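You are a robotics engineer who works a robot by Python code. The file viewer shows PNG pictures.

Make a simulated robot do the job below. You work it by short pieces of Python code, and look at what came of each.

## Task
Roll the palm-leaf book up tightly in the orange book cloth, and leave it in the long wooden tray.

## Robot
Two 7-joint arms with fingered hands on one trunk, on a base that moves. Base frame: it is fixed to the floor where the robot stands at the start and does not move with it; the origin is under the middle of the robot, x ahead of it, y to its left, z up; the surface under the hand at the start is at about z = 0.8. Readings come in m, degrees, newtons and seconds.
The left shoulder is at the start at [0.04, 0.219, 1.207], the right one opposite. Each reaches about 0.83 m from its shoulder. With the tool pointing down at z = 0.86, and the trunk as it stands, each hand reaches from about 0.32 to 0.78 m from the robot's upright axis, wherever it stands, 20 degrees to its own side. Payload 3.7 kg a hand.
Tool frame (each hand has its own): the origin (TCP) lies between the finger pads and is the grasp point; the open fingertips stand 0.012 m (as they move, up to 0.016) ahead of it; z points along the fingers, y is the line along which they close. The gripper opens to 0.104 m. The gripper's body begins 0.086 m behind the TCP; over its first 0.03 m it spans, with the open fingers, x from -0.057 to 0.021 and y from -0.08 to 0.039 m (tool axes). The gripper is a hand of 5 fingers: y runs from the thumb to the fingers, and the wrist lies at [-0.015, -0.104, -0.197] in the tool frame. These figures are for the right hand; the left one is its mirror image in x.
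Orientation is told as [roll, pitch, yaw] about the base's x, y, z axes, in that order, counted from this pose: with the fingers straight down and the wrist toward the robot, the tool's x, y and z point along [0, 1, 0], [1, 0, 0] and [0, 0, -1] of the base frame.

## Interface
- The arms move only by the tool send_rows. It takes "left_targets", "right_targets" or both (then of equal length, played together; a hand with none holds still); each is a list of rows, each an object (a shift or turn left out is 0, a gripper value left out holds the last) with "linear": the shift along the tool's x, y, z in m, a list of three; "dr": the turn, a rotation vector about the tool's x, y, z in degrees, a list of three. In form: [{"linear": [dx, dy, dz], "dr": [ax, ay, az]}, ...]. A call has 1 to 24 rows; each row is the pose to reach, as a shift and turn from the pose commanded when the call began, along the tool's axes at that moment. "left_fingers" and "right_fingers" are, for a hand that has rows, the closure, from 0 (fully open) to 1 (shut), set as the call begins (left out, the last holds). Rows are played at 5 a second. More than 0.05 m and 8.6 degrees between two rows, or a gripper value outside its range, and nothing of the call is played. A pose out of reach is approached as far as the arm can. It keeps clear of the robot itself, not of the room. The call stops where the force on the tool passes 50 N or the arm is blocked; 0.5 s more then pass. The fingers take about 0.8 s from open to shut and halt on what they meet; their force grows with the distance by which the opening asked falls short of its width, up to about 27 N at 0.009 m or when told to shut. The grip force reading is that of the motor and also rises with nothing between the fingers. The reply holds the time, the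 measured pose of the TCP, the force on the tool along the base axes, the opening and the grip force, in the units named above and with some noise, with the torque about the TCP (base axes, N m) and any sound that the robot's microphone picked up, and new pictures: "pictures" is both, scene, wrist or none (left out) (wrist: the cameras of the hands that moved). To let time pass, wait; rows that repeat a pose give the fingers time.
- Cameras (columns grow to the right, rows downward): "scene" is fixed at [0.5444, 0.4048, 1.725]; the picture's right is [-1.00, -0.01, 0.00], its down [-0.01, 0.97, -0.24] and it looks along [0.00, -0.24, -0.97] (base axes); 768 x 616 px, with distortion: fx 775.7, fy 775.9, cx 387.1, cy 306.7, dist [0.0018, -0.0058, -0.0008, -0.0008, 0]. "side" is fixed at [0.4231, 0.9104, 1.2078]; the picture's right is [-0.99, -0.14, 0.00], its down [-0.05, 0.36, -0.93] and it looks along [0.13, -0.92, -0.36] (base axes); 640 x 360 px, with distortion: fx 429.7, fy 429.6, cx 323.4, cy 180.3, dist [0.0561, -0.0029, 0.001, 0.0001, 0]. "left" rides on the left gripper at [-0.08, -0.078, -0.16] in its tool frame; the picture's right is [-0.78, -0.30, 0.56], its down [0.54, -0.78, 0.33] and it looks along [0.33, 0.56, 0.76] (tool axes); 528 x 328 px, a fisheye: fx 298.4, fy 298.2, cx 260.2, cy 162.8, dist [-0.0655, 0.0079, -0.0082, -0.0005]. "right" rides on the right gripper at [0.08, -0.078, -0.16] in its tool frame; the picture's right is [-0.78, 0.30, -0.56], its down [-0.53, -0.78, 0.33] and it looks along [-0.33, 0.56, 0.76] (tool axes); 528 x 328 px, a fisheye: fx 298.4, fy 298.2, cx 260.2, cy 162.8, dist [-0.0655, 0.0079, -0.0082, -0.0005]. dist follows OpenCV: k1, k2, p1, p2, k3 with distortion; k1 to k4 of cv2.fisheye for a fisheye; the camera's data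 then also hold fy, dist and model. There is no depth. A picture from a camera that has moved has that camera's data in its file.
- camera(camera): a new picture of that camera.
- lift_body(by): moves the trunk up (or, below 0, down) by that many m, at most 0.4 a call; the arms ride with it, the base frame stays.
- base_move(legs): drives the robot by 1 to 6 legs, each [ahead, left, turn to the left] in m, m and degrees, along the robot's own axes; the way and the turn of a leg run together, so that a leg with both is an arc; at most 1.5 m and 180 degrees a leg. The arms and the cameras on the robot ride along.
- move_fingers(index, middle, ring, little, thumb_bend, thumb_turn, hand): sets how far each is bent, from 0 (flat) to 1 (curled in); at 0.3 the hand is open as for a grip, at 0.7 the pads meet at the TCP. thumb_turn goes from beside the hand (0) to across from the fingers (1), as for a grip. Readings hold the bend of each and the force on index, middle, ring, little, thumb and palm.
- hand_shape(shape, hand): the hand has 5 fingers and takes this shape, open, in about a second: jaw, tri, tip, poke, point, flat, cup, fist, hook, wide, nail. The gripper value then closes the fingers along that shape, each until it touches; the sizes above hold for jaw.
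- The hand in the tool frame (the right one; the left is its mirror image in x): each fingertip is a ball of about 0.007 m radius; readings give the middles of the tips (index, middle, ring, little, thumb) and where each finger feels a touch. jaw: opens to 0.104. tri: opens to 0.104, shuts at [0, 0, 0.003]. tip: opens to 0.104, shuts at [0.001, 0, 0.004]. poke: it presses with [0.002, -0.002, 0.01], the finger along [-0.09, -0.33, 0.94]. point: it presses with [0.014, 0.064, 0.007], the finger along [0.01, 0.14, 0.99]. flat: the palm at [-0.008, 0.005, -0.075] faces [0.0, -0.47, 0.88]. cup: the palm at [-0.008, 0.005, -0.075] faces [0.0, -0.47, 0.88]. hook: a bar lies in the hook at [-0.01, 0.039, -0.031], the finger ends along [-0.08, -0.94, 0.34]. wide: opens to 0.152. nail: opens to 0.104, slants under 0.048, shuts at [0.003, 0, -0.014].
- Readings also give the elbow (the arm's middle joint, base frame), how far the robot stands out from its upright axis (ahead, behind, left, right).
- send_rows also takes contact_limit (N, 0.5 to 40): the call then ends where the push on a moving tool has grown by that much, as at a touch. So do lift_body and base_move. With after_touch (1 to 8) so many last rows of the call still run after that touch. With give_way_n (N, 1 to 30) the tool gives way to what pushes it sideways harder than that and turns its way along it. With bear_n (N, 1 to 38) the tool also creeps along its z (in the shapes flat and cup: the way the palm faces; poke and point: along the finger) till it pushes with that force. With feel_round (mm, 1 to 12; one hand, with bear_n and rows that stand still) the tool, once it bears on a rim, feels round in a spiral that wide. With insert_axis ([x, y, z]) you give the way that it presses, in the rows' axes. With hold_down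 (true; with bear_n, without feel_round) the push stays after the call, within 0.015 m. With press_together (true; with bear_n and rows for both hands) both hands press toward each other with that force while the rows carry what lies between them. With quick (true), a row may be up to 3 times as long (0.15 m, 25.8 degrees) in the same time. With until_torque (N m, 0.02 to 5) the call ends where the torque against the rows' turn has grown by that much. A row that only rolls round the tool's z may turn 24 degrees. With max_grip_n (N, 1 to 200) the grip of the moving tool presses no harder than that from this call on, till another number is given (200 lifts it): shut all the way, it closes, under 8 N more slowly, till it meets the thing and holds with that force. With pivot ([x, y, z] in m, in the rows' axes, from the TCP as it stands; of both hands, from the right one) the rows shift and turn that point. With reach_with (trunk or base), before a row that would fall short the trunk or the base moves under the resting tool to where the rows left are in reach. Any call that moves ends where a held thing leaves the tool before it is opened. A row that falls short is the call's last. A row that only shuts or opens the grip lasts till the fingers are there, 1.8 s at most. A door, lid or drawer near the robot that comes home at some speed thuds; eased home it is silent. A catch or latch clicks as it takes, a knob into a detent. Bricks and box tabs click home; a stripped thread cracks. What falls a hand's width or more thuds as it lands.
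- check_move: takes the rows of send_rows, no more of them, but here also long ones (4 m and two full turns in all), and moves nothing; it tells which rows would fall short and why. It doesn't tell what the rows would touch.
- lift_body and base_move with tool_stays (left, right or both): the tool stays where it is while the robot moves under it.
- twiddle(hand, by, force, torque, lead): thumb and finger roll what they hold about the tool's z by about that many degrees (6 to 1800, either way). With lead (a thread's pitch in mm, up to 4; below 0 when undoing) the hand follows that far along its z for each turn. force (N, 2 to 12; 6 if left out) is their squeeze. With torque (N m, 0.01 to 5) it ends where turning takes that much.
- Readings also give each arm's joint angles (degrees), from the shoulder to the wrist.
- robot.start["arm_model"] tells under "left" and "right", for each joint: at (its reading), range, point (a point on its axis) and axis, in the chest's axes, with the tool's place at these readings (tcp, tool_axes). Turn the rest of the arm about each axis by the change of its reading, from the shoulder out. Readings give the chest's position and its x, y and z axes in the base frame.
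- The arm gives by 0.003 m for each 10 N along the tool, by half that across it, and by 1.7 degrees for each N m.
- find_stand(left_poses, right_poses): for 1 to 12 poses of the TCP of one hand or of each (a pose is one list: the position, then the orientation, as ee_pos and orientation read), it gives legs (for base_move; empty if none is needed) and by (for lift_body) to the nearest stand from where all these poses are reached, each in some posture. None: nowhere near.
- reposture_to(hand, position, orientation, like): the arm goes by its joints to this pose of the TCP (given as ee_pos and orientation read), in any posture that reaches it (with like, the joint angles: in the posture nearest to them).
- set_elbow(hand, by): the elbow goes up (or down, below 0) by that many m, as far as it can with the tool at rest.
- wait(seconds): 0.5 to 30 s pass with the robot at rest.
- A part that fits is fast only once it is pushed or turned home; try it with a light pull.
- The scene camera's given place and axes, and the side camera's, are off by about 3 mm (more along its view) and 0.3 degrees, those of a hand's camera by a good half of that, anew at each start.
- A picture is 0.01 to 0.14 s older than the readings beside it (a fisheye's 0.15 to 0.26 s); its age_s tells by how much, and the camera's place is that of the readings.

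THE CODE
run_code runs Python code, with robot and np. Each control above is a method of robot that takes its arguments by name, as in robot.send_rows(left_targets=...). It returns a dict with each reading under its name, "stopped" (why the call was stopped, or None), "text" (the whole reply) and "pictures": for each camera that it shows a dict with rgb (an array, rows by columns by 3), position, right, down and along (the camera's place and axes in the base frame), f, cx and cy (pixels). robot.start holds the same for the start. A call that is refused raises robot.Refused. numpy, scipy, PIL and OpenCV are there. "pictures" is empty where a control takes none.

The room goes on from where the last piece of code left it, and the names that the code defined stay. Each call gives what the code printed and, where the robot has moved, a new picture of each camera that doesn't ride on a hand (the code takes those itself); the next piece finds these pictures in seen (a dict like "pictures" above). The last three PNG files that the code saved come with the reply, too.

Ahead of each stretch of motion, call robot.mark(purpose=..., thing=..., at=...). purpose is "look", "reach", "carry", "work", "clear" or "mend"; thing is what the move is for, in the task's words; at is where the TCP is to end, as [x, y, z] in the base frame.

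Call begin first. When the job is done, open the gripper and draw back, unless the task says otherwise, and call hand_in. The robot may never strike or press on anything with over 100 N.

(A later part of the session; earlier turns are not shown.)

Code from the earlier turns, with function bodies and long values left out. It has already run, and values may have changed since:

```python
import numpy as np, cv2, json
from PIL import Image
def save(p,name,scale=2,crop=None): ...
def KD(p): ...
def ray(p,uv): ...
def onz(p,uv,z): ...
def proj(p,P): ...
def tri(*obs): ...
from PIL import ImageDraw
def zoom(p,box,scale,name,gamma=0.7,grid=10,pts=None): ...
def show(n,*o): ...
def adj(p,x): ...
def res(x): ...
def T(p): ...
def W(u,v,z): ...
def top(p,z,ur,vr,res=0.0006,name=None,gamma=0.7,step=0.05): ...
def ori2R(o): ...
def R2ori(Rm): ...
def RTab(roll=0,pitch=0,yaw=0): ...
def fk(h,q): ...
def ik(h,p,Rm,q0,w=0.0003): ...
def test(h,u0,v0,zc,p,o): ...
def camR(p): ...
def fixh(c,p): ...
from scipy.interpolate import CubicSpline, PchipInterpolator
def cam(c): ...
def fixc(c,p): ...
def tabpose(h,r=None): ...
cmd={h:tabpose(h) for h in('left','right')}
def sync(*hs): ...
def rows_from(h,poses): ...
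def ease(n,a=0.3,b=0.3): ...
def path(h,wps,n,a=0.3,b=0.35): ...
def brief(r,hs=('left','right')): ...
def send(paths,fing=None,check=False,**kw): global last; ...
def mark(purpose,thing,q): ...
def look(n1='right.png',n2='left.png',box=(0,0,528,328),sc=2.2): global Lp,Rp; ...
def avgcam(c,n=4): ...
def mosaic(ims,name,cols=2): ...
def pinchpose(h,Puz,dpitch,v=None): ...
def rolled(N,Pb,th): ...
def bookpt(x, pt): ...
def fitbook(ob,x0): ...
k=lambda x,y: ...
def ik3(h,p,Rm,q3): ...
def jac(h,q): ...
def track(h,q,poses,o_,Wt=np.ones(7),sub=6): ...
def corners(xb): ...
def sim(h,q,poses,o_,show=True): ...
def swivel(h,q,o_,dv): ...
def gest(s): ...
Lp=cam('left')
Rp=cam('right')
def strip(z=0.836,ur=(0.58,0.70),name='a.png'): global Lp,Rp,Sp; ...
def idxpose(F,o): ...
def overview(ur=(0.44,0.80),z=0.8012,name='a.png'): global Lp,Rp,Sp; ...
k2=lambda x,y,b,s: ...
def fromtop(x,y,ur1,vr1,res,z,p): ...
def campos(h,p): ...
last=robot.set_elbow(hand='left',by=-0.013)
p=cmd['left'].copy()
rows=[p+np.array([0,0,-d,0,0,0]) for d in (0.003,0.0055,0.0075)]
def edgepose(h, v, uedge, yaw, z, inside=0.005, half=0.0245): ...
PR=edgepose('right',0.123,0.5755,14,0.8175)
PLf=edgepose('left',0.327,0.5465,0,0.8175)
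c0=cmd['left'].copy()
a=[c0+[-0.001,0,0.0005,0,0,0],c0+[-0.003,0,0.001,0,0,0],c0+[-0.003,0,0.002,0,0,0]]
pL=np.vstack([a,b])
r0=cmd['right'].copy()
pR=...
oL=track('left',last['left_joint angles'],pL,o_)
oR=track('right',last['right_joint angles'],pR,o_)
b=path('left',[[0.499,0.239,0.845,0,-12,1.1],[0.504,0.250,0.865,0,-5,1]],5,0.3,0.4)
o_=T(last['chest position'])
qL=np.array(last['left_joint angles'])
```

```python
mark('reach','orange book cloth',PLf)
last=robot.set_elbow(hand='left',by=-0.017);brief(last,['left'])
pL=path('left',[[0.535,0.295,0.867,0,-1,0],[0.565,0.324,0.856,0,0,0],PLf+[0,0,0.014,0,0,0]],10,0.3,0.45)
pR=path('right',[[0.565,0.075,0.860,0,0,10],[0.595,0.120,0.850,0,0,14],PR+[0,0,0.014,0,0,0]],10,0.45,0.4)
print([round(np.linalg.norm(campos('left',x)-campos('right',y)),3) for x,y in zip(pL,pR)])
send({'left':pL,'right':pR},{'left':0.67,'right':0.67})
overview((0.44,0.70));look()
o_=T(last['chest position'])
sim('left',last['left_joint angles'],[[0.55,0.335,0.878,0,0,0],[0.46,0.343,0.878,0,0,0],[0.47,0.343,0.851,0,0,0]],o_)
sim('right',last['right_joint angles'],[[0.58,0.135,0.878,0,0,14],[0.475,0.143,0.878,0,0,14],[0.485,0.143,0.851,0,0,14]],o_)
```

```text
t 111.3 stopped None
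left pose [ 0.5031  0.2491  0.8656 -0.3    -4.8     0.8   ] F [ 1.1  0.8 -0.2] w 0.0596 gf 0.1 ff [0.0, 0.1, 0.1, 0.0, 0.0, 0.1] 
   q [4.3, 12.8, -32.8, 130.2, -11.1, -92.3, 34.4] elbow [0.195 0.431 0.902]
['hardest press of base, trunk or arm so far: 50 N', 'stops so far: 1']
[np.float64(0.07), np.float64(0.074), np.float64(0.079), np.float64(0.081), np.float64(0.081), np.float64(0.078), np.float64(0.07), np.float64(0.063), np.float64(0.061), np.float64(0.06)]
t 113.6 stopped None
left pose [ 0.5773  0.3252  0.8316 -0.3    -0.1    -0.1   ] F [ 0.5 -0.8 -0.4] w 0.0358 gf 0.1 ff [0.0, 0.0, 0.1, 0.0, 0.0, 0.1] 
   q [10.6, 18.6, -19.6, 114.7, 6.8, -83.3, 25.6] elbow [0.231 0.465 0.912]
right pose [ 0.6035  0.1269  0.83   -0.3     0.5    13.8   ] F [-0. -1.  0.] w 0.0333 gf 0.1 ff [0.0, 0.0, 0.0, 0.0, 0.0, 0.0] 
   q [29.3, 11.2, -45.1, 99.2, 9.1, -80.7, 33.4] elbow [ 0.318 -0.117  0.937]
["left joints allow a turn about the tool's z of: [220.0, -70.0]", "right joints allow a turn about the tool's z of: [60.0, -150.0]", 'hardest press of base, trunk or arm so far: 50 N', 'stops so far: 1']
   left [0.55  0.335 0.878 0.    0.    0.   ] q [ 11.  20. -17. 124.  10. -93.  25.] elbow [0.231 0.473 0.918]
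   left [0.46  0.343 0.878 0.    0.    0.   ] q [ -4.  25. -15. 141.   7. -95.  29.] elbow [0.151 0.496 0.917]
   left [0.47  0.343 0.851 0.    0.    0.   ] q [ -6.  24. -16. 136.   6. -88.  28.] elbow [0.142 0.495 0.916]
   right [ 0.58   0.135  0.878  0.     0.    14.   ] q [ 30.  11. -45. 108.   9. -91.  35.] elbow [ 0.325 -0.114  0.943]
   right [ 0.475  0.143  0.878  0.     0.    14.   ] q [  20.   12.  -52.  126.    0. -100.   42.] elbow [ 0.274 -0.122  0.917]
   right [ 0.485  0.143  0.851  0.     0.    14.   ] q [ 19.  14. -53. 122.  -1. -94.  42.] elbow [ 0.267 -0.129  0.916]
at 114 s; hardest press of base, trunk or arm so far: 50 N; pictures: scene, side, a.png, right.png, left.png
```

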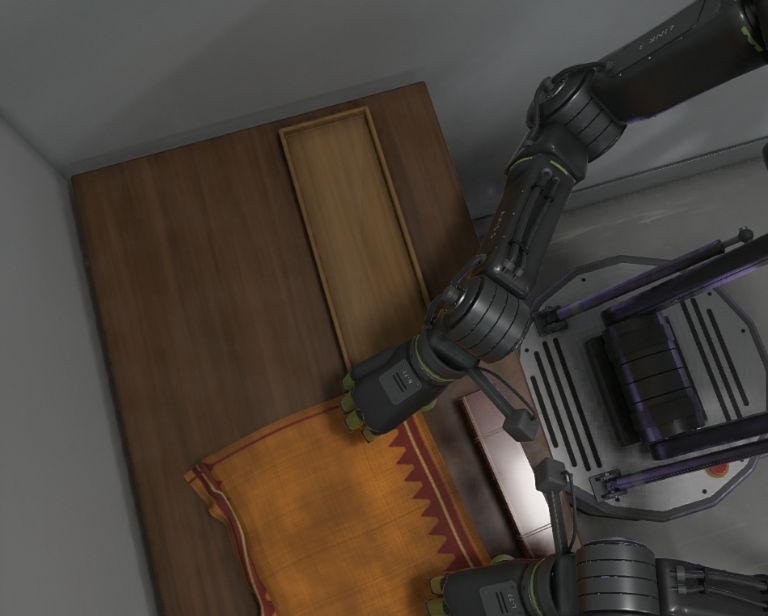

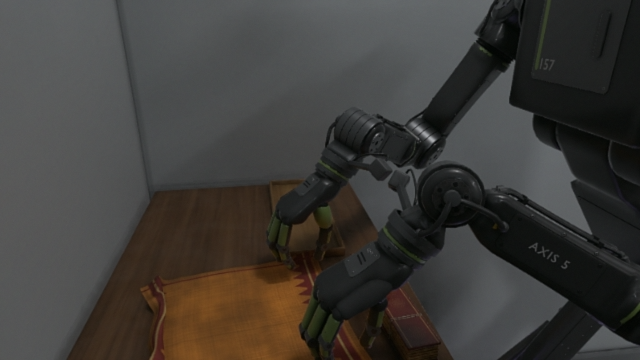

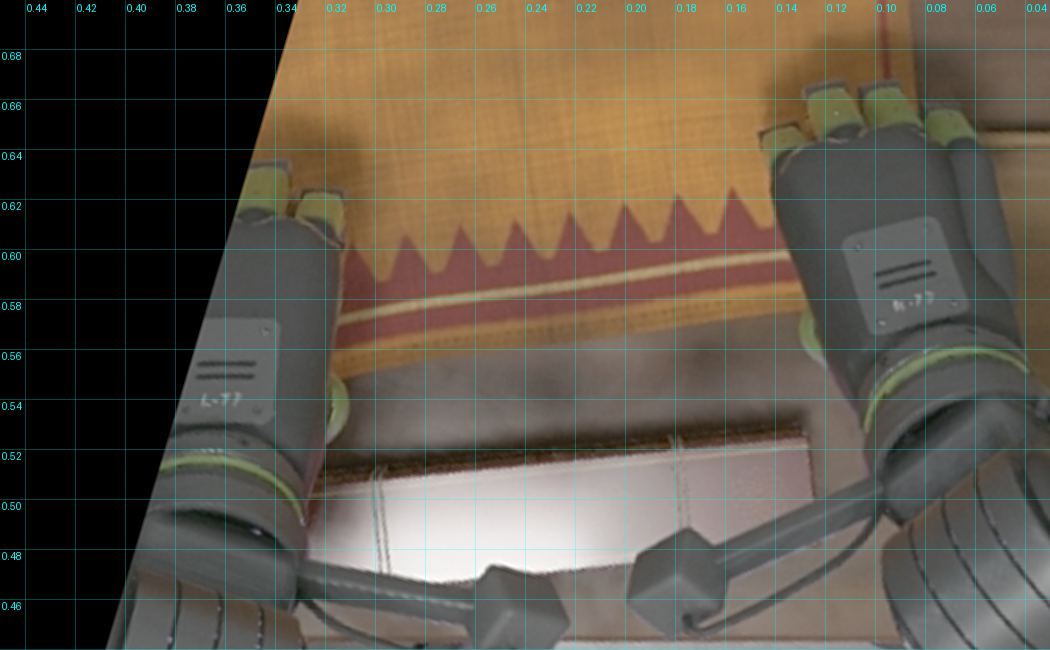

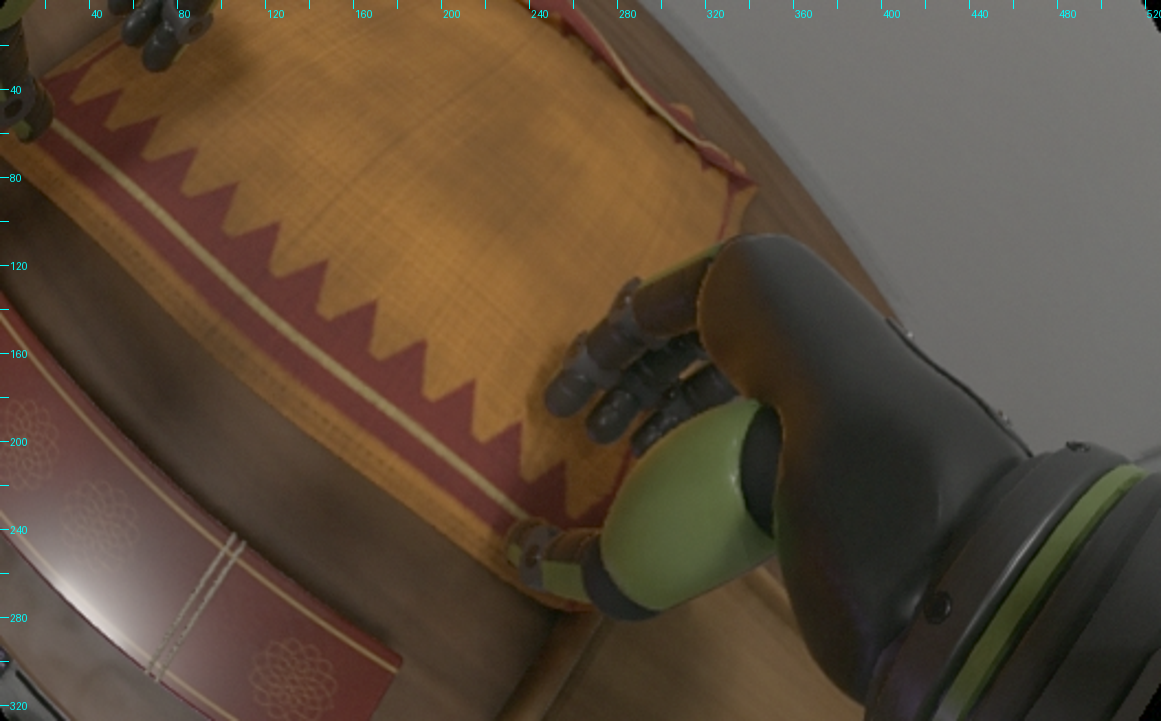

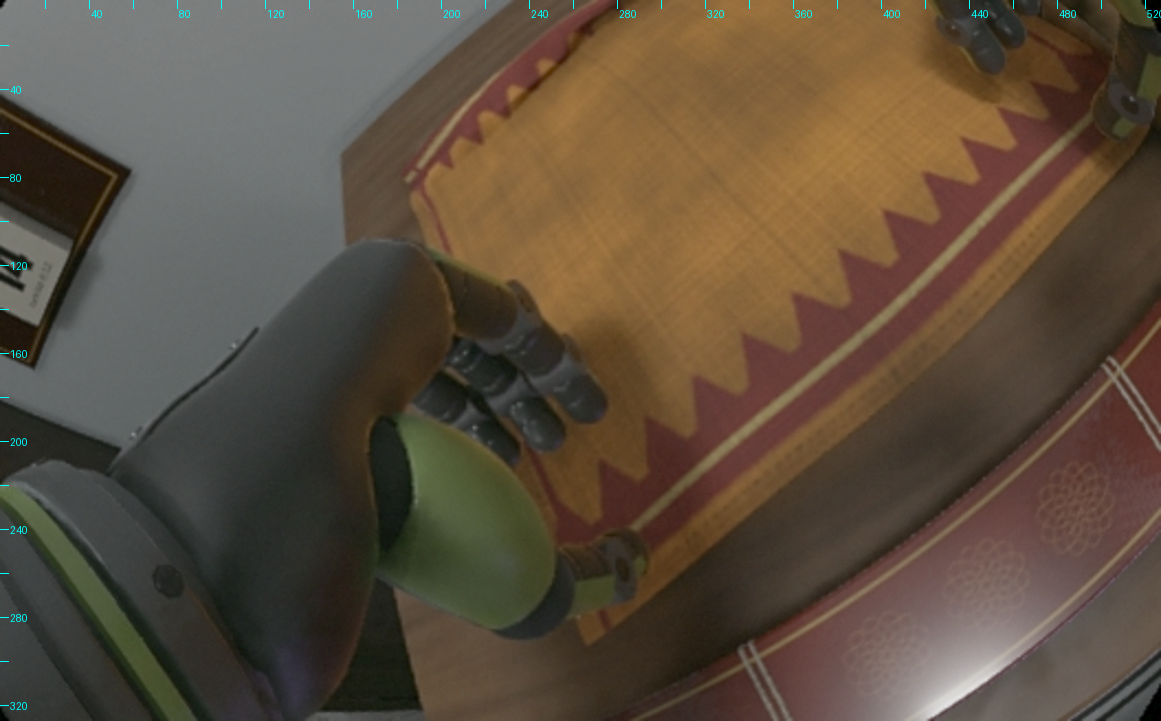

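```python
print(last['trunk travel left (down, up)'])
def tips(h):
    p=tabpose(h);return np.array([p[:3]+ori2R(p[3:])@np.array(t) for t in last[h+'_fingertips']])
def topmark(p,z,ur,vr,res,pts,step=0.01):
    im=top(p,z,ur,vr,res,None,step=step,gamma=0.6);d=ImageDraw.Draw(im)
    for t in pts:
        x=(vr[1]-t[1])/res;y=(ur[1]-t[0])/res;d.ellipse([x-4,y-4,x+4,y+4],outline=(0,255,0))
    return im
i1=topmark(Lp,0.8013,(0.52,0.64),(0.27,0.39),0.0002,tips('left'));i2=topmark(Rp,0.8013,(0.54,0.66),(0.06,0.18),0.0002,tips('right'))
im=Image.new('RGB',(1210,600));im.paste(i1,(0,0));im.paste(i2,(610,0));im.save('a.png')
print(tips('left'),tips('right'))
```

```text
[-0.444, 0.027]
[[0.6012 0.3188 0.828 ]
 [0.6014 0.3367 0.8282]
 [0.6025 0.3517 0.831 ]
 [0.6052 0.3667 0.8438]
 [0.5524 0.3249 0.8289]] [[0.6254 0.1382 0.8254]
 [0.6293 0.1212 0.8268]
 [0.634  0.105  0.8294]
 [0.6403 0.0928 0.8422]
 [0.5793 0.1203 0.8272]]
at 114 s; hardest press of base, trunk or arm so far: 50 N; pictures: a.png
```

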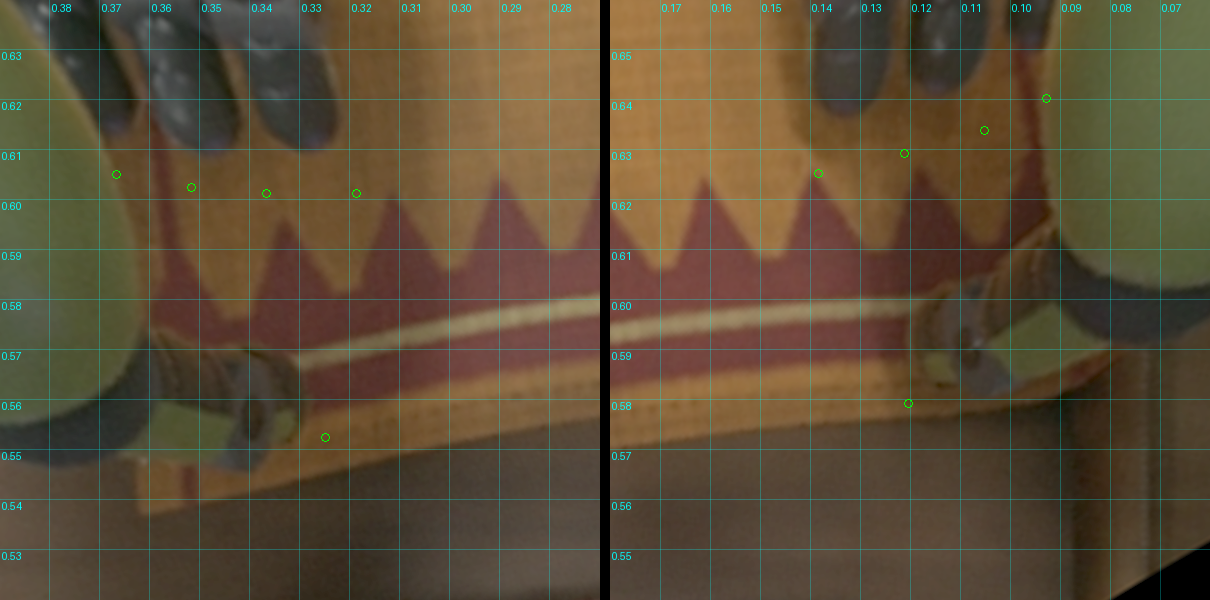

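```python
PR=np.array([0.6068,0.1300,0.8175,0,-0.7,14]);PLf=np.array([0.5752,0.3275,0.8165,0,0,0])
send({'left':path('left',[PLf],4,0.3,0.5),'right':path('right',[PR],4,0.3,0.5)})
mark('work','orange book cloth',PLf)
send({'left':np.array([PLf]*5),'right':np.array([PR]*5)},bear_n=6.5)
print(tips('left'),tips('right'))
```

```text
t 114.7 stopped None
left pose [ 0.5756  0.3274  0.8172 -0.3    -0.2    -0.1   ] F [ 0.2 -0.9  0.3] w 0.0358 gf 0.0 ff [0.0, 0.0, 0.0, 0.0, 0.1, 0.0] 
   q [9.1, 18.6, -19.8, 113.3, 6.0, -80.5, 25.8] elbow [0.223 0.467 0.911]
right pose [ 0.6052  0.129   0.8155 -0.2    -0.2    13.8   ] F [ 0.6 -0.3 -1.1] w 0.0333 gf 0.0 ff [0.1, 0.0, 0.0, 0.0, 0.0, 0.0] 
   q [28.4, 11.2, -45.5, 97.2, 8.0, -77.5, 33.7] elbow [ 0.312 -0.115  0.939]
["left joints allow a turn about the tool's z of: [220.0, -70.0]", "right joints allow a turn about the tool's z of: [60.0, -140.0]", 'hardest press of base, trunk or arm so far: 50 N', 'stops so far: 1']
t 116.2 stopped None
left pose [ 0.5754  0.3262  0.812  -0.3    -0.2     0.    ] F [-0.5  0.4  6.6] w 0.0355 gf 5.3 ff [0.0, 0.0, 0.1, 0.1, 1.3, 0.0] 
   q [9.0, 18.6, -19.8, 112.4, 6.0, -79.5, 25.7] elbow [0.223 0.465 0.912]
right pose [ 0.6052  0.128   0.8134 -0.2    -0.6    13.9   ] F [ 0.1 -0.4  7.4] w 0.0351 gf 0.0 ff [0.1, 0.0, 0.0, 0.1, 3.9, 0.1] 
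   q [28.0, 11.2, -45.7, 96.6, 7.5, -76.3, 33.7] elbow [ 0.31  -0.117  0.937]
["left joints allow a turn about the tool's z of: [220.0, -70.0]", "right joints allow a turn about the tool's z of: [60.0, -140.0]", 'hardest press of base, trunk or arm so far: 50 N', 'stops so far: 1']
[[0.5993 0.3197 0.8084]
 [0.6    0.3365 0.8071]
 [0.596  0.3532 0.8116]
 [0.5985 0.3682 0.8243]
 [0.5512 0.3259 0.8086]] [[0.6272 0.1394 0.8092]
 [0.6311 0.1224 0.8106]
 [0.6357 0.1062 0.8133]
 [0.6419 0.0939 0.826 ]
 [0.5811 0.1214 0.8101]]
at 116 s; hardest press of base, trunk or arm so far: 50 N; pictures: scene, side
```

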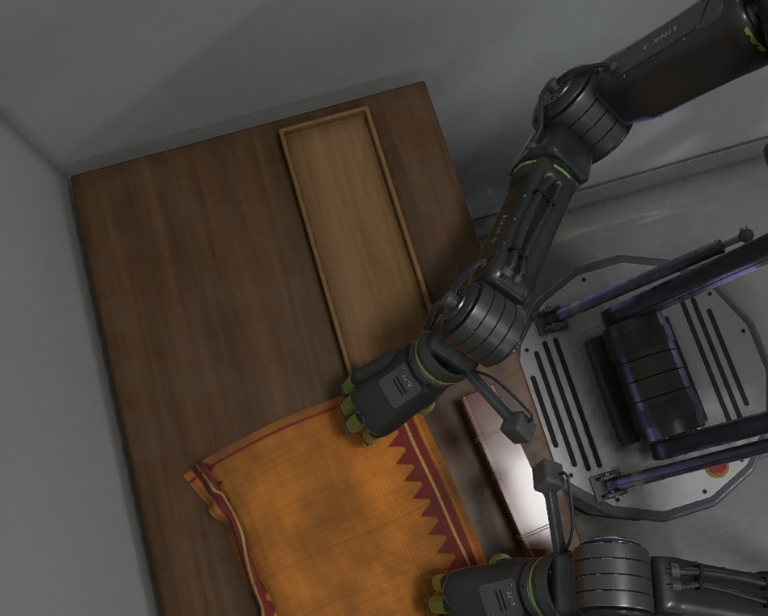

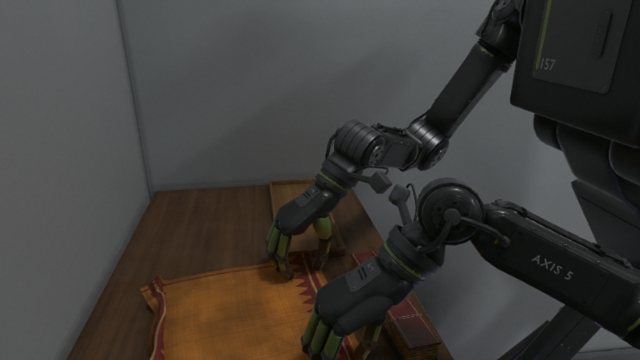

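```python
Lp=cam('left');Rp=cam('right')
i1=topmark(Lp,0.8013,(0.52,0.64),(0.27,0.39),0.0002,tips('left'));i2=topmark(Rp,0.8013,(0.54,0.66),(0.06,0.18),0.0002,tips('right'))
im=Image.new('RGB',(1210,600));im.paste(i1,(0,0));im.paste(i2,(610,0));im.save('a.png')
print(last.get('left_touch'),last.get('right_touch'))
i1=zoom(Lp,(380,0,528,120),5,'b.png',0.6);i2=zoom(Rp,(0,0,148,120),5,'c.png',0.6)
```

```text
[None, None, None, None, [-0.0029, -0.0268, 0.0116]] [None, None, None, None, [0.0022, -0.0288, 0.0122]]
at 117 s; hardest press of base, trunk or arm so far: 50 N; pictures: a.png, b.png, c.png
```

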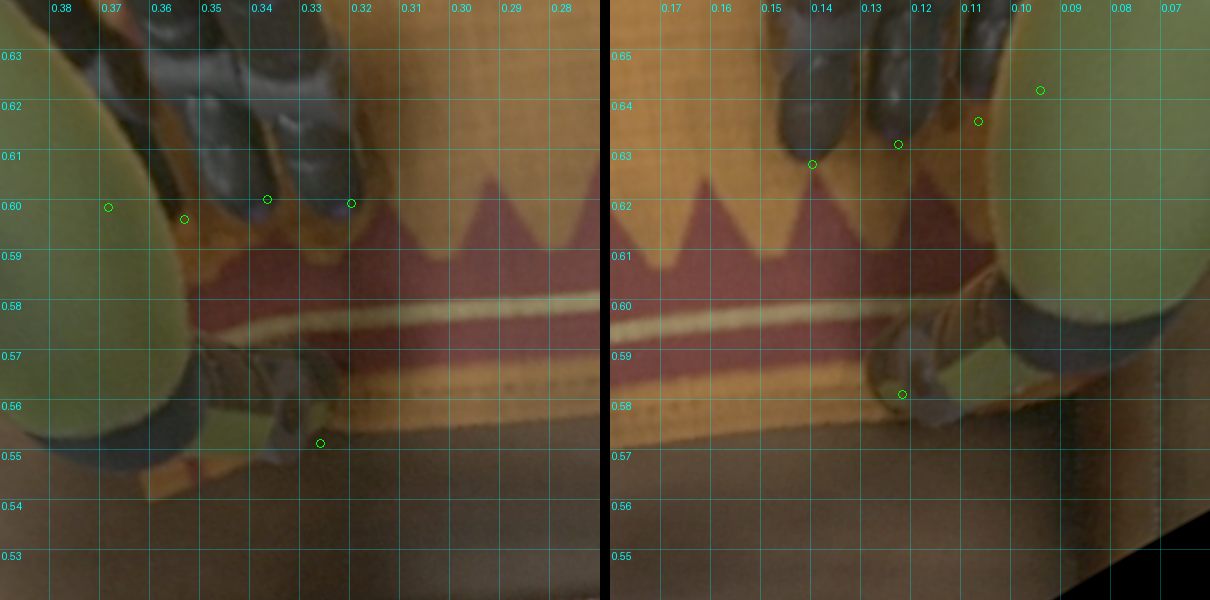

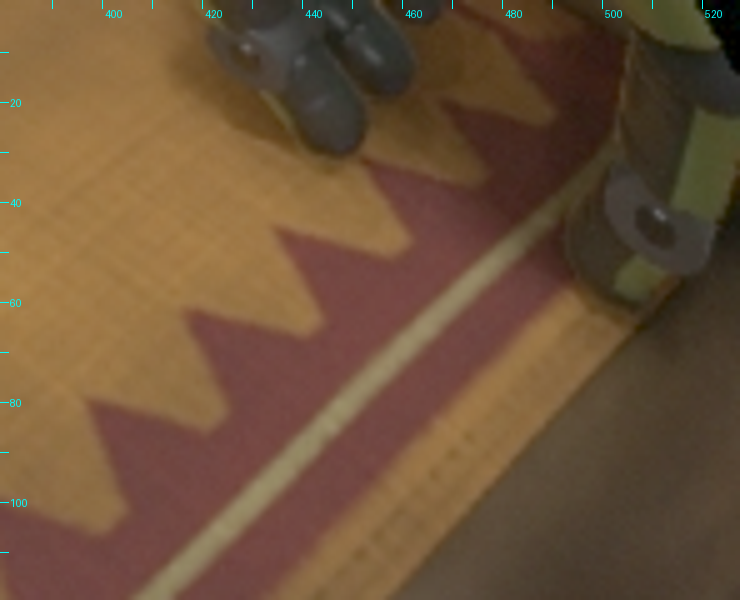

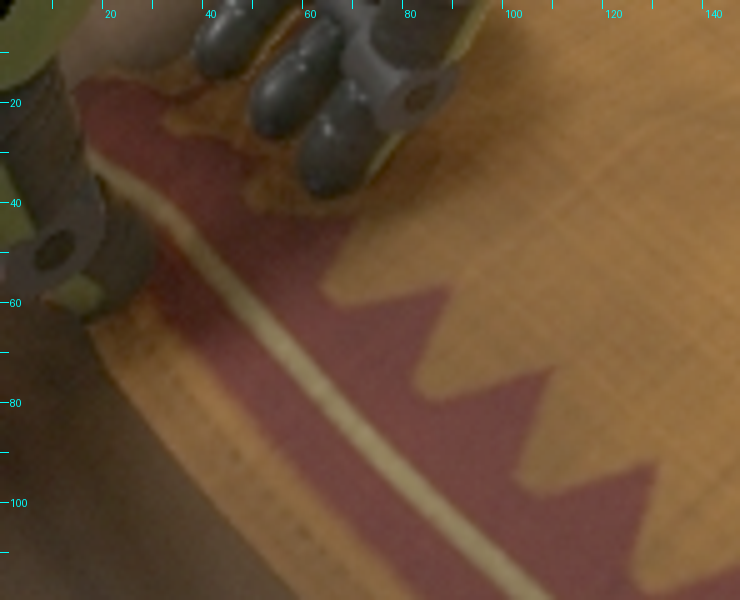

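```python
send({'left':np.array([cmd['left']]*7),'right':np.array([cmd['right']]*7)},{'left':1.0,'right':1.0},bear_n=6,max_grip_n=7.5)
print(tips('left'),tips('right'))
look()
```

```text
t 118.8 stopped None
left pose [ 0.577   0.3259  0.8122 -0.2    -0.7    -0.1   ] F [ 1.4 -1.3  5.3] w 0.0156 gf 7.3 ff [0.0, 0.0, 0.1, 0.0, 0.0, 0.0] 
   q [8.7, 18.5, -19.9, 112.2, 5.6, -78.8, 25.9] elbow [0.223 0.465 0.91 ]
right pose [ 0.6052  0.1301  0.8132 -0.2    -0.7    13.9   ] F [-1.4  0.2  8. ] w 0.0 gf 6.3 ff [0.1, 0.0, 0.1, 0.1, 3.7, 0.1] 
   q [28.0, 11.1, -45.7, 96.8, 7.4, -76.5, 33.8] elbow [ 0.31  -0.117  0.937]
["left joints allow a turn about the tool's z of: [220.0, -70.0]", "right joints allow a turn about the tool's z of: [60.0, -140.0]", 'hardest press of base, trunk or arm so far: 50 N', 'stops so far: 1']
[[0.589  0.3197 0.8094]
 [0.5895 0.3374 0.8095]
 [0.5879 0.3532 0.8125]
 [0.5895 0.3681 0.8246]
 [0.5697 0.325  0.8122]] [[0.6047 0.1368 0.8094]
 [0.6092 0.1198 0.8087]
 [0.6123 0.1034 0.8133]
 [0.6177 0.0897 0.8245]
 [0.5955 0.1261 0.8077]]
at 120 s; hardest press of base, trunk or arm so far: 50 N; pictures: scene, side, right.png, left.png
```

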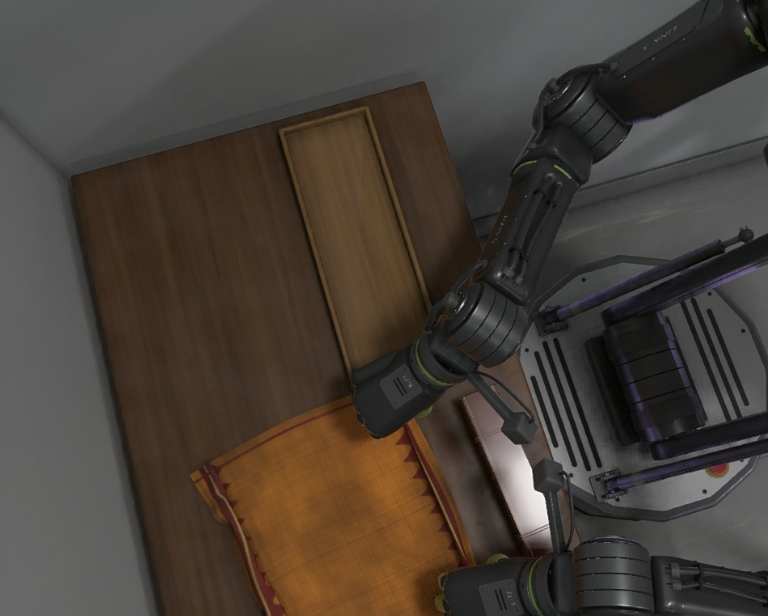

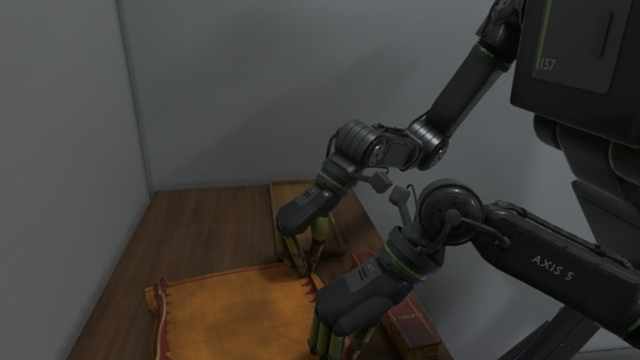

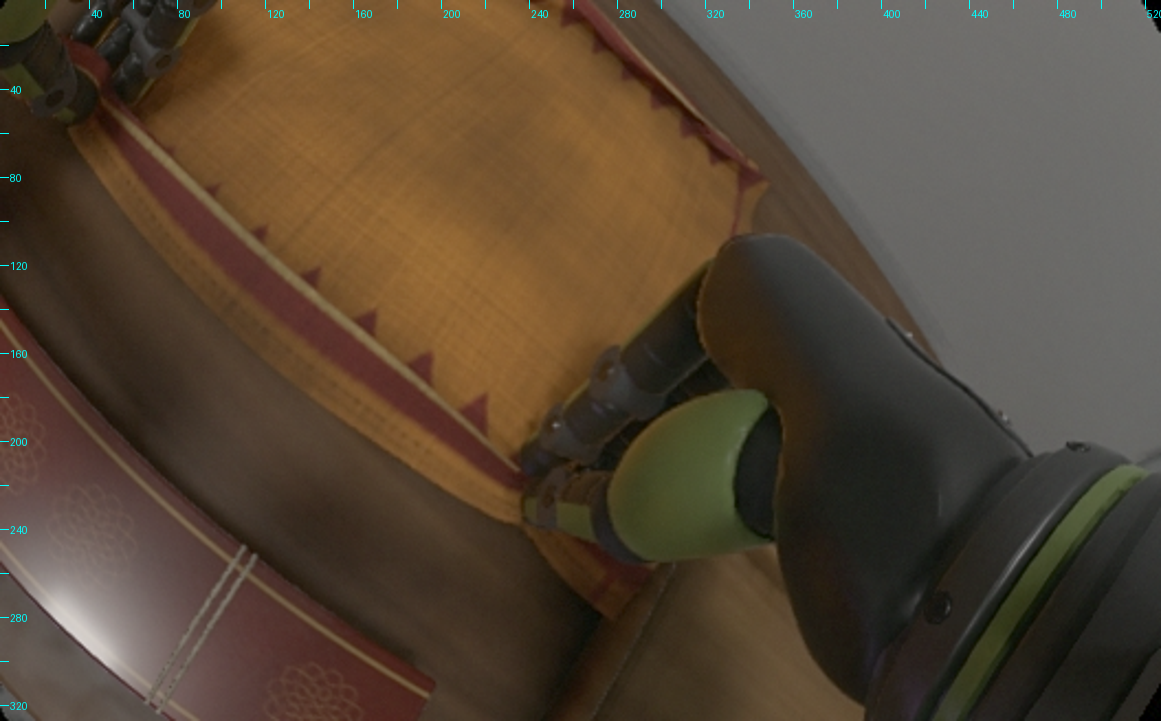

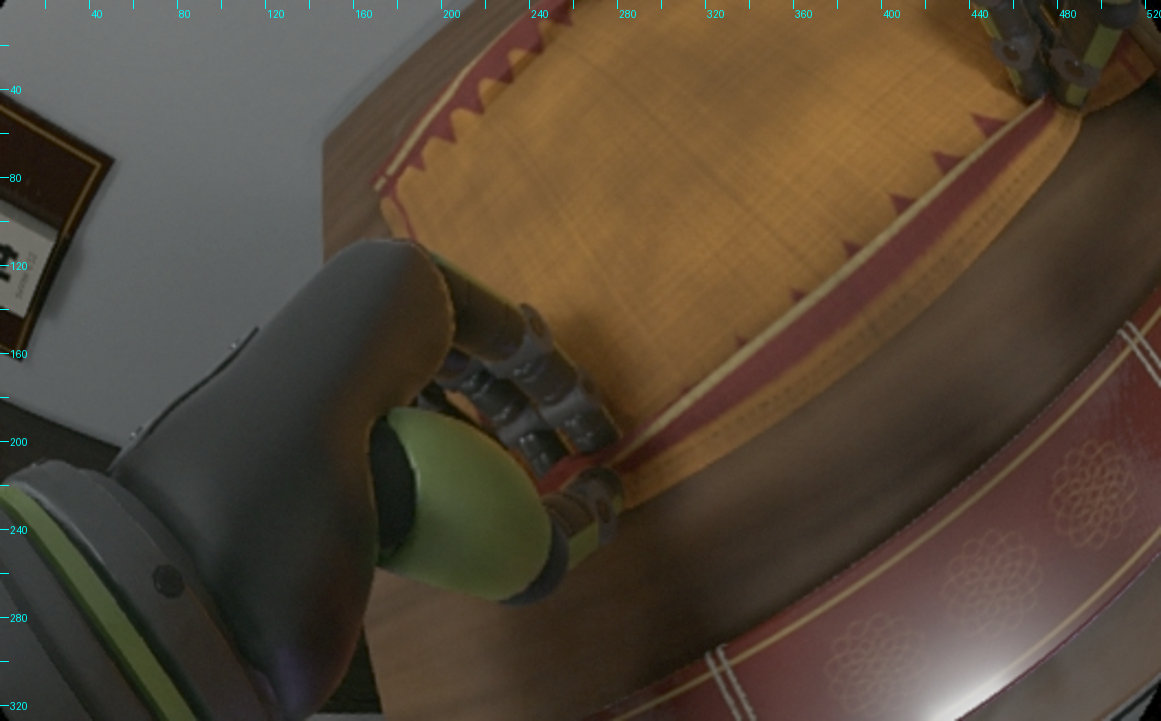

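```python
sync('left','right')
cl=cmd['left'].copy();cr_=cmd['right'].copy()
zs=[0,0,0.0005,0.001,0.003,0.008,0.015,0.021,0.024]
send({'left':np.array([cl+[0,0,z,0,0,0] for z in zs]),'right':np.array([cr_+[0,0,z,0,0,0] for z in zs])},{'left':1.0,'right':1.0},max_grip_n=10)
print(tips('left'),tips('right'))
look()
```

```text
t 126.0 stopped None
left pose [ 0.5767  0.3256  0.8311 -0.3    -0.2    -0.2   ] F [-0.4  0.2 -0.8] w 0.0031 gf 9.8 ff [0.0, 0.0, 0.0, 0.1, 0.0, 0.0] 
   q [10.6, 18.5, -19.4, 114.8, 6.8, -83.4, 25.5] elbow [0.231 0.463 0.913]
right pose [ 0.6061  0.1298  0.8339 -0.3    -0.6    13.9   ] F [-0.4 -0.2 -0.3] w 0.0 gf 9.6 ff [0.0, 0.1, 0.1, 0.0, 0.0, 0.1] 
   q [29.2, 11.0, -44.9, 99.5, 8.4, -80.2, 33.3] elbow [ 0.315 -0.115  0.941]
["left joints allow a turn about the tool's z of: [220.0, -70.0]", "right joints allow a turn about the tool's z of: [60.0, -150.0]", 'hardest press of base, trunk or arm so far: 50 N', 'stops so far: 1']
[[0.5856 0.3196 0.8269]
 [0.5823 0.3361 0.8284]
 [0.5796 0.3529 0.8312]
 [0.5815 0.3678 0.8431]
 [0.5727 0.3246 0.83  ]] [[0.6055 0.1381 0.8303]
 [0.6099 0.1177 0.8306]
 [0.6131 0.1031 0.834 ]
 [0.6185 0.0893 0.8452]
 [0.5978 0.1278 0.8292]]
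at 126 s; hardest press of base, trunk or arm so far: 50 N; pictures: scene, side, right.png, left.png
```

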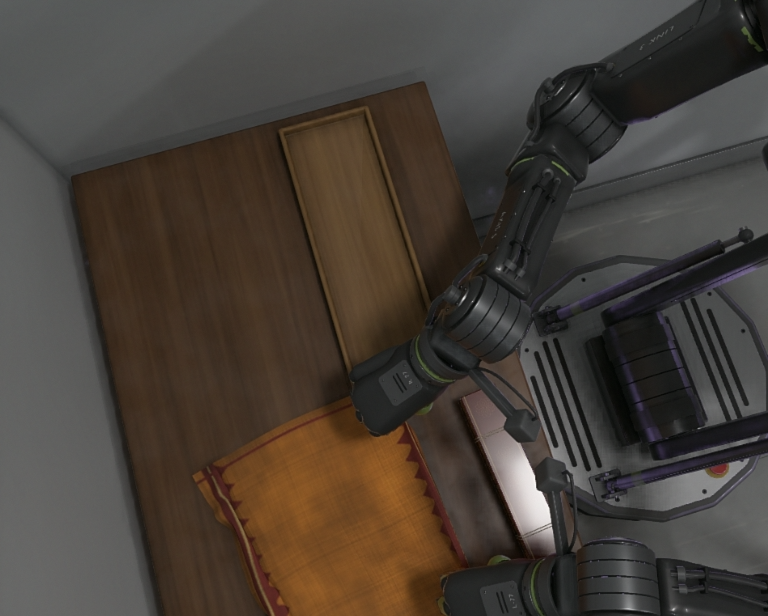

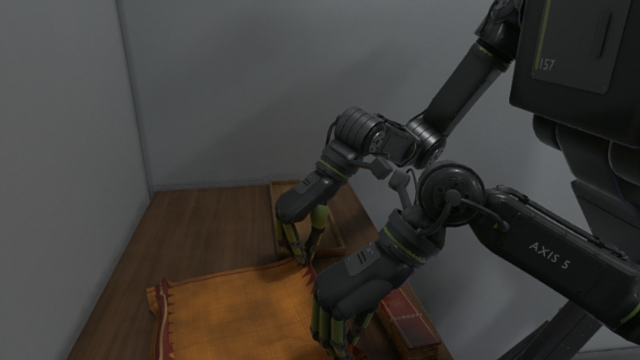

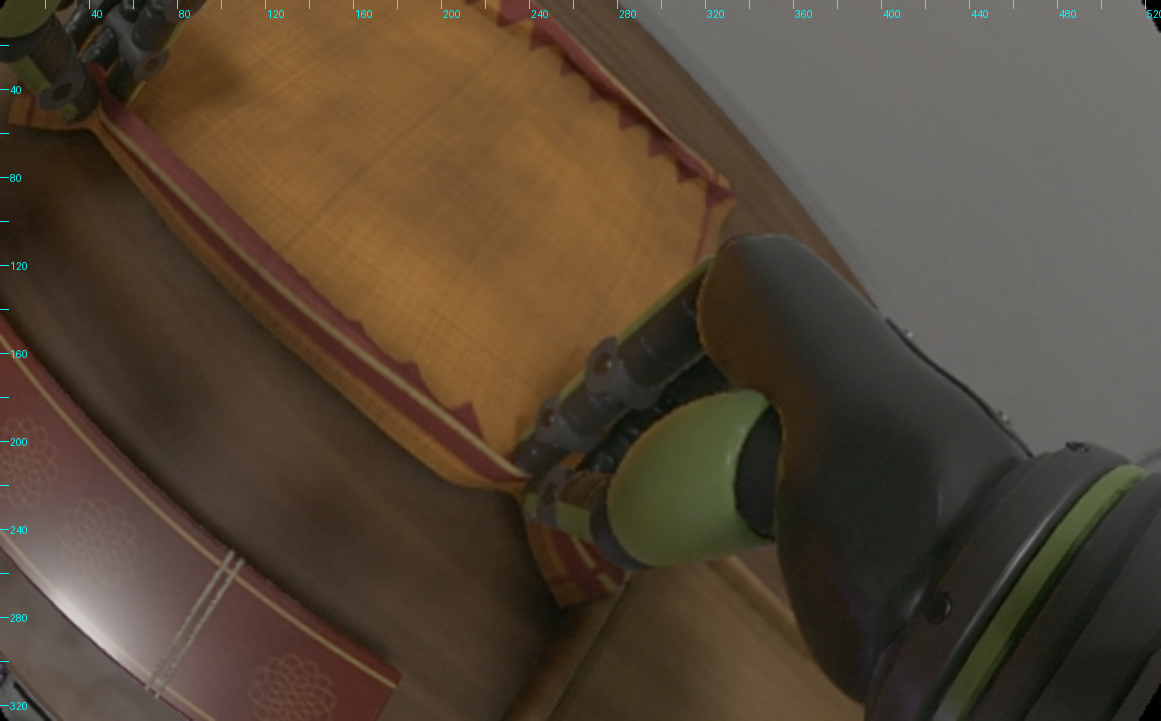

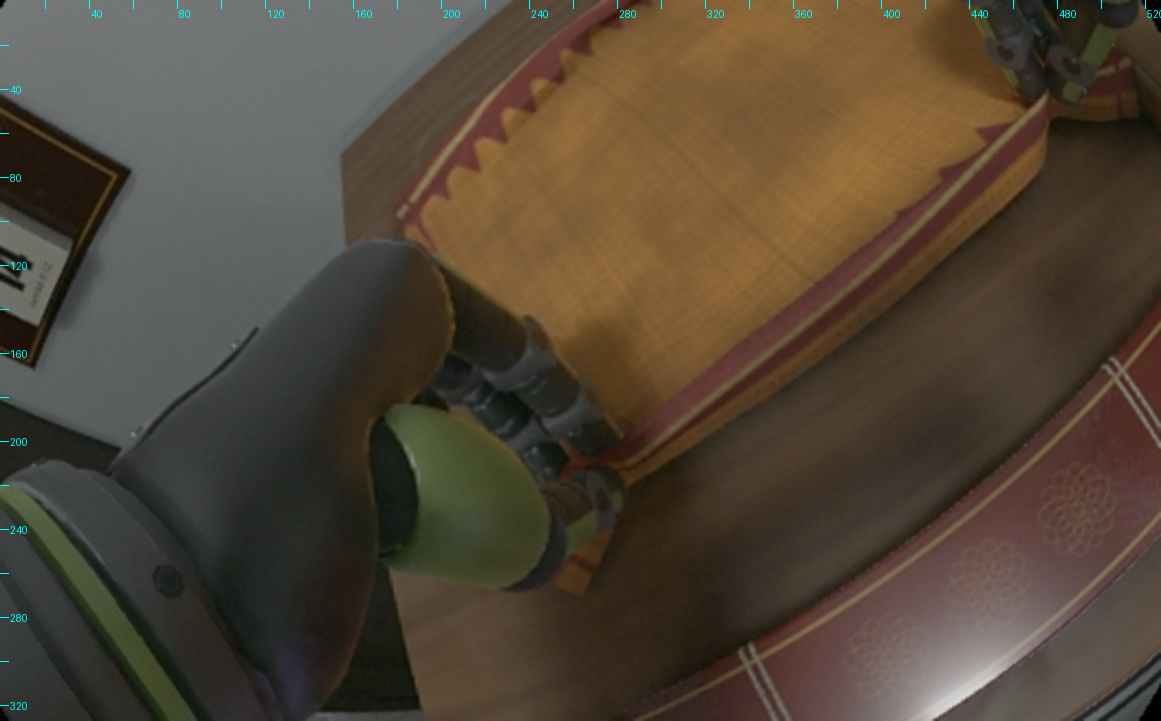

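```python
Sp=cam('scene')
ims=[topmark(p,0.8325,(0.44,0.56),(0.11,0.37),0.00025,[]) for p in (Sp,Lp,Rp)]
im=Image.new('RGB',(ims[0].width,3*ims[0].height))
for i,x in enumerate(ims): im.paste(x,(0,i*x.height))
im.save('a.png')
```

```text
at 126 s; hardest press of base, trunk or arm so far: 50 N; pictures: a.png
```

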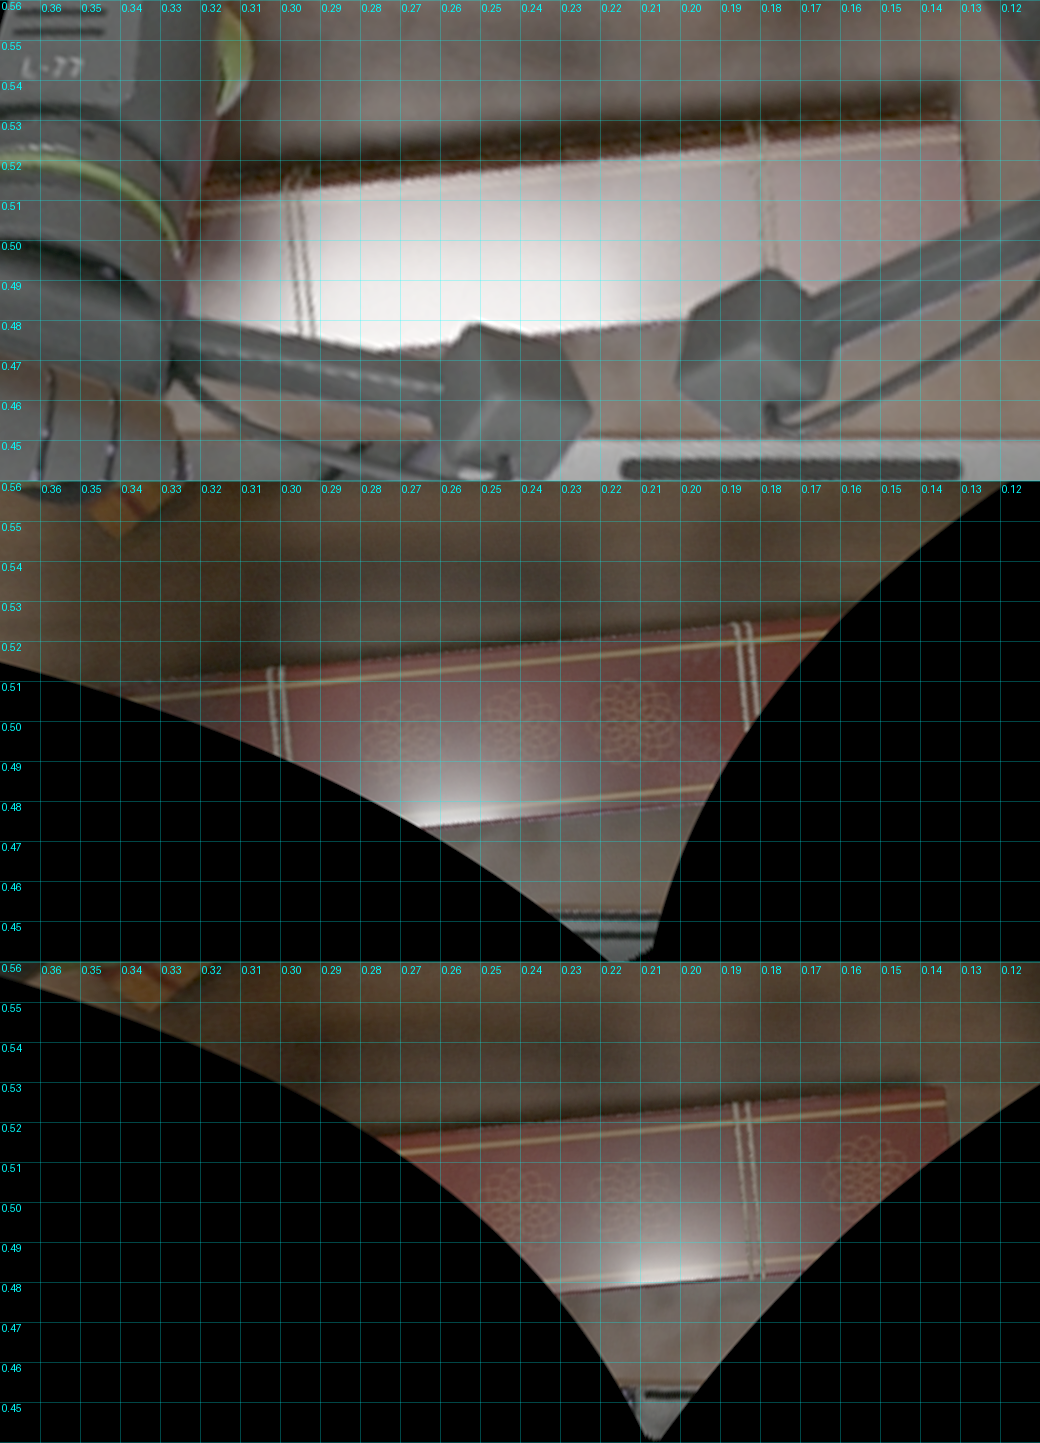

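```python
cl=cmd['left'].copy();cr_=cmd['right'].copy()
# the arms sit 5/3 mm under their command after the pressing: keep that offset out of the plan
sync('left','right')
wl=[[0.560,0.334,0.865,0,0,0],[0.50,0.342,0.873,0,0,0],[0.458,0.3425,0.870,0,0,0],[0.4595,0.343,0.858,0,0,0],[0.4625,0.3431,0.853,0,0,0]]
wr=[[0.587,0.138,0.866,0,0,14],[0.523,0.145,0.873,0,0,14],[0.4815,0.1455,0.870,0,0,14],[0.483,0.1458,0.858,0,0,14],[0.4862,0.1458,0.853,0,0,14]]
def path2(wl,wr,n,a=0.3,b=0.35):
    Pts=np.array([np.r_[cmd['left'],cmd['right']]]+[np.r_[x,y] for x,y in zip(wl,wr)],float)
    wt=np.array([1,1,1,.002,.002,.002]*2)
    d=np.linalg.norm(np.diff(Pts,axis=0)*wt,axis=1)+1e-6
    s=np.r_[0,np.cumsum(d)];s/=s[-1]
    f=PchipInterpolator(s,Pts,axis=0)
    ss=np.linspace(0,1,1000);Q=f(ss);ll=np.r_[0,np.cumsum(np.linalg.norm(np.diff(Q,axis=0)*wt,axis=1)+1e-9)];ll/=ll[-1]
    R_=f(np.interp(ease(n,a,b),ll,ss));return {'left':R_[:,:6],'right':R_[:,6:]}
P2=path2(wl,wr,17,0.25,0.45)
for x,y in zip(P2['left'],P2['right']): print(np.round(x[:3],4),np.round(y[:3],4),round(np.linalg.norm(x[:3]-y[:3]),4),round(np.linalg.norm(campos('left',x)-campos('right',y)),3))
send(P2,check=True)
print(cl,cr_,cmd)
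```

```text
[0.5765 0.3259 0.8323] [0.6058 0.13   0.835 ] 0.1981 0.059
[0.5752 0.327  0.8375] [0.6043 0.1311 0.84  ] 0.198 0.059
[0.5723 0.329  0.8468] [0.6009 0.1331 0.8489] 0.1979 0.058
[0.5668 0.3317 0.8584] [0.5946 0.1358 0.8598] 0.1979 0.058
[0.5566 0.3349 0.8662] [0.5833 0.1388 0.8671] 0.1979 0.058
[0.5439 0.3375 0.8692] [0.5693 0.1411 0.8697] 0.198 0.058
[0.5307 0.3395 0.8712] [0.5552 0.1428 0.8714] 0.1982 0.058
[0.5173 0.341  0.8724] [0.541  0.1441 0.8725] 0.1983 0.058
[0.5037 0.3419 0.873 ] [0.5268 0.1449 0.873 ] 0.1983 0.059
[0.49   0.3421 0.8729] [0.5129 0.1451 0.8729] 0.1983 0.059
[0.4766 0.3422 0.8725] [0.4997 0.1452 0.8725] 0.1983 0.059
[0.4646 0.3423 0.8716] [0.4879 0.1453 0.8716] 0.1984 0.059
[0.4582 0.3427 0.867 ] [0.4817 0.1456 0.867 ] 0.1984 0.059
[0.4592 0.343  0.8597] [0.4827 0.1458 0.8597] 0.1986 0.059
[0.4608 0.3431 0.8552] [0.4844 0.1458 0.8552] 0.1987 0.059
[0.4622 0.3431 0.8534] [0.4859 0.1458 0.8534] 0.1987 0.059
[0.4625 0.3431 0.853 ] [0.4862 0.1458 0.853 ] 0.1987 0.059
left max step 0.013773906877055979 0.14618920359969242
right max step 0.014389068051912939 0.240474901400297
every row is in reach
left fingertips at the last pose, as now bent (base frame): [[0.348, 0.463, 0.849], [0.34, 0.478, 0.85], [0.332, 0.493, 0.853], [0.329, 0.507, 0.865], [0.334, 0.464, 0.852]]
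right fingertips at the last pose, as now bent (base frame): [[0.416, 0.291, 0.849], [0.427, 0.274, 0.849], [0.434, 0.26, 0.853], [0.443, 0.249, 0.865], [0.412, 0.279, 0.849]]
[ 0.577   0.3259  0.8362 -0.2    -0.7    -0.1   ] [ 0.6052  0.1301  0.8372 -0.2    -0.7    13.9   ] {'left': array([ 0.5767,  0.3256,  0.8311, -0.3   , -0.2   , -0.2   ]), 'right': array([ 0.6061,  0.1298,  0.8339, -0.3   , -0.6   , 13.9   ])}
at 126 s; hardest press of base, trunk or arm so far: 50 N; pictures: scene, side
```

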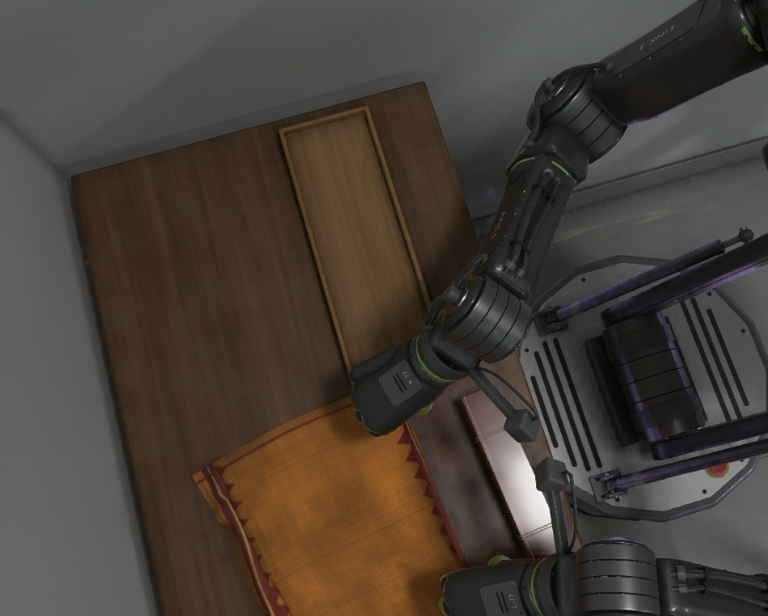

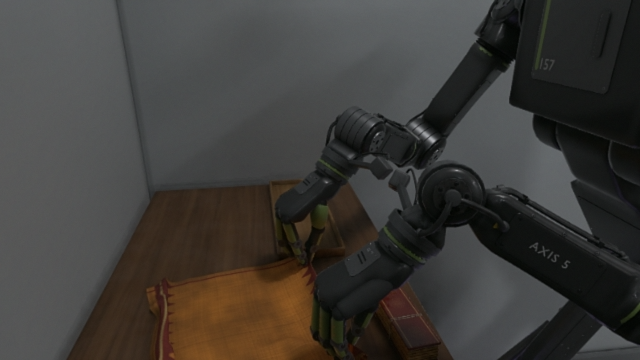

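```python
mark('work','orange book cloth',wl[-1])
last=robot.set_elbow(hand='left',by=-0.011);brief(last,['left'])
send(P2)
print(tips('left'),tips('right'))
look()
```

```text
t 126.7 stopped None
left pose [ 0.5769  0.3256  0.8312 -0.3    -0.1    -0.2   ] F [ 0.2 -0.6 -0.4] w 0.0031 gf 10.0 ff [0.0, 0.0, 0.0, 0.0, 0.1, 0.0] 
   q [8.8, 13.3, -15.0, 114.7, 4.2, -83.9, 19.6] elbow [0.221 0.437 0.902]
['hardest press of base, trunk or arm so far: 50 N', 'stops so far: 1']
t 130.7 stopped None
left pose [ 0.4614  0.3437  0.8536 -0.3     0.3    -0.2   ] F [ 0.9 -0.9  0.5] w 0.0031 gf 9.9 ff [0.0, 0.0, 0.0, 0.1, 0.1, 0.0] 
   q [-9.3, 18.1, -11.7, 138.4, 3.6, -89.8, 21.6] elbow [0.124 0.465 0.905]
right pose [ 0.4863  0.1456  0.8547  0.2     0.2    13.7   ] F [-0.6 -0.6  0. ] w 0.0 gf 9.6 ff [0.0, 0.0, 0.0, 0.0, 0.1, 0.1] 
   q [21.8, 14.6, -54.6, 121.7, 1.7, -94.5, 44.4] elbow [ 0.274 -0.134  0.922]
["left joints allow a turn about the tool's z of: [260.0, -60.0]", "right joints allow a turn about the tool's z of: [40.0, -240.0]", 'hardest press of base, trunk or arm so far: 50 N', 'stops so far: 1']
[[0.4703 0.3376 0.8493]
 [0.4669 0.3541 0.8508]
 [0.4643 0.371  0.8536]
 [0.4663 0.3858 0.8656]
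 [0.4574 0.3426 0.8525]] [[0.4857 0.154  0.8511]
 [0.4888 0.1336 0.8505]
 [0.4932 0.1189 0.8546]
 [0.4988 0.1051 0.8656]
 [0.4779 0.1437 0.8501]]
at 131 s; hardest press of base, trunk or arm so far: 50 N; pictures: scene, side, right.png, left.png
```

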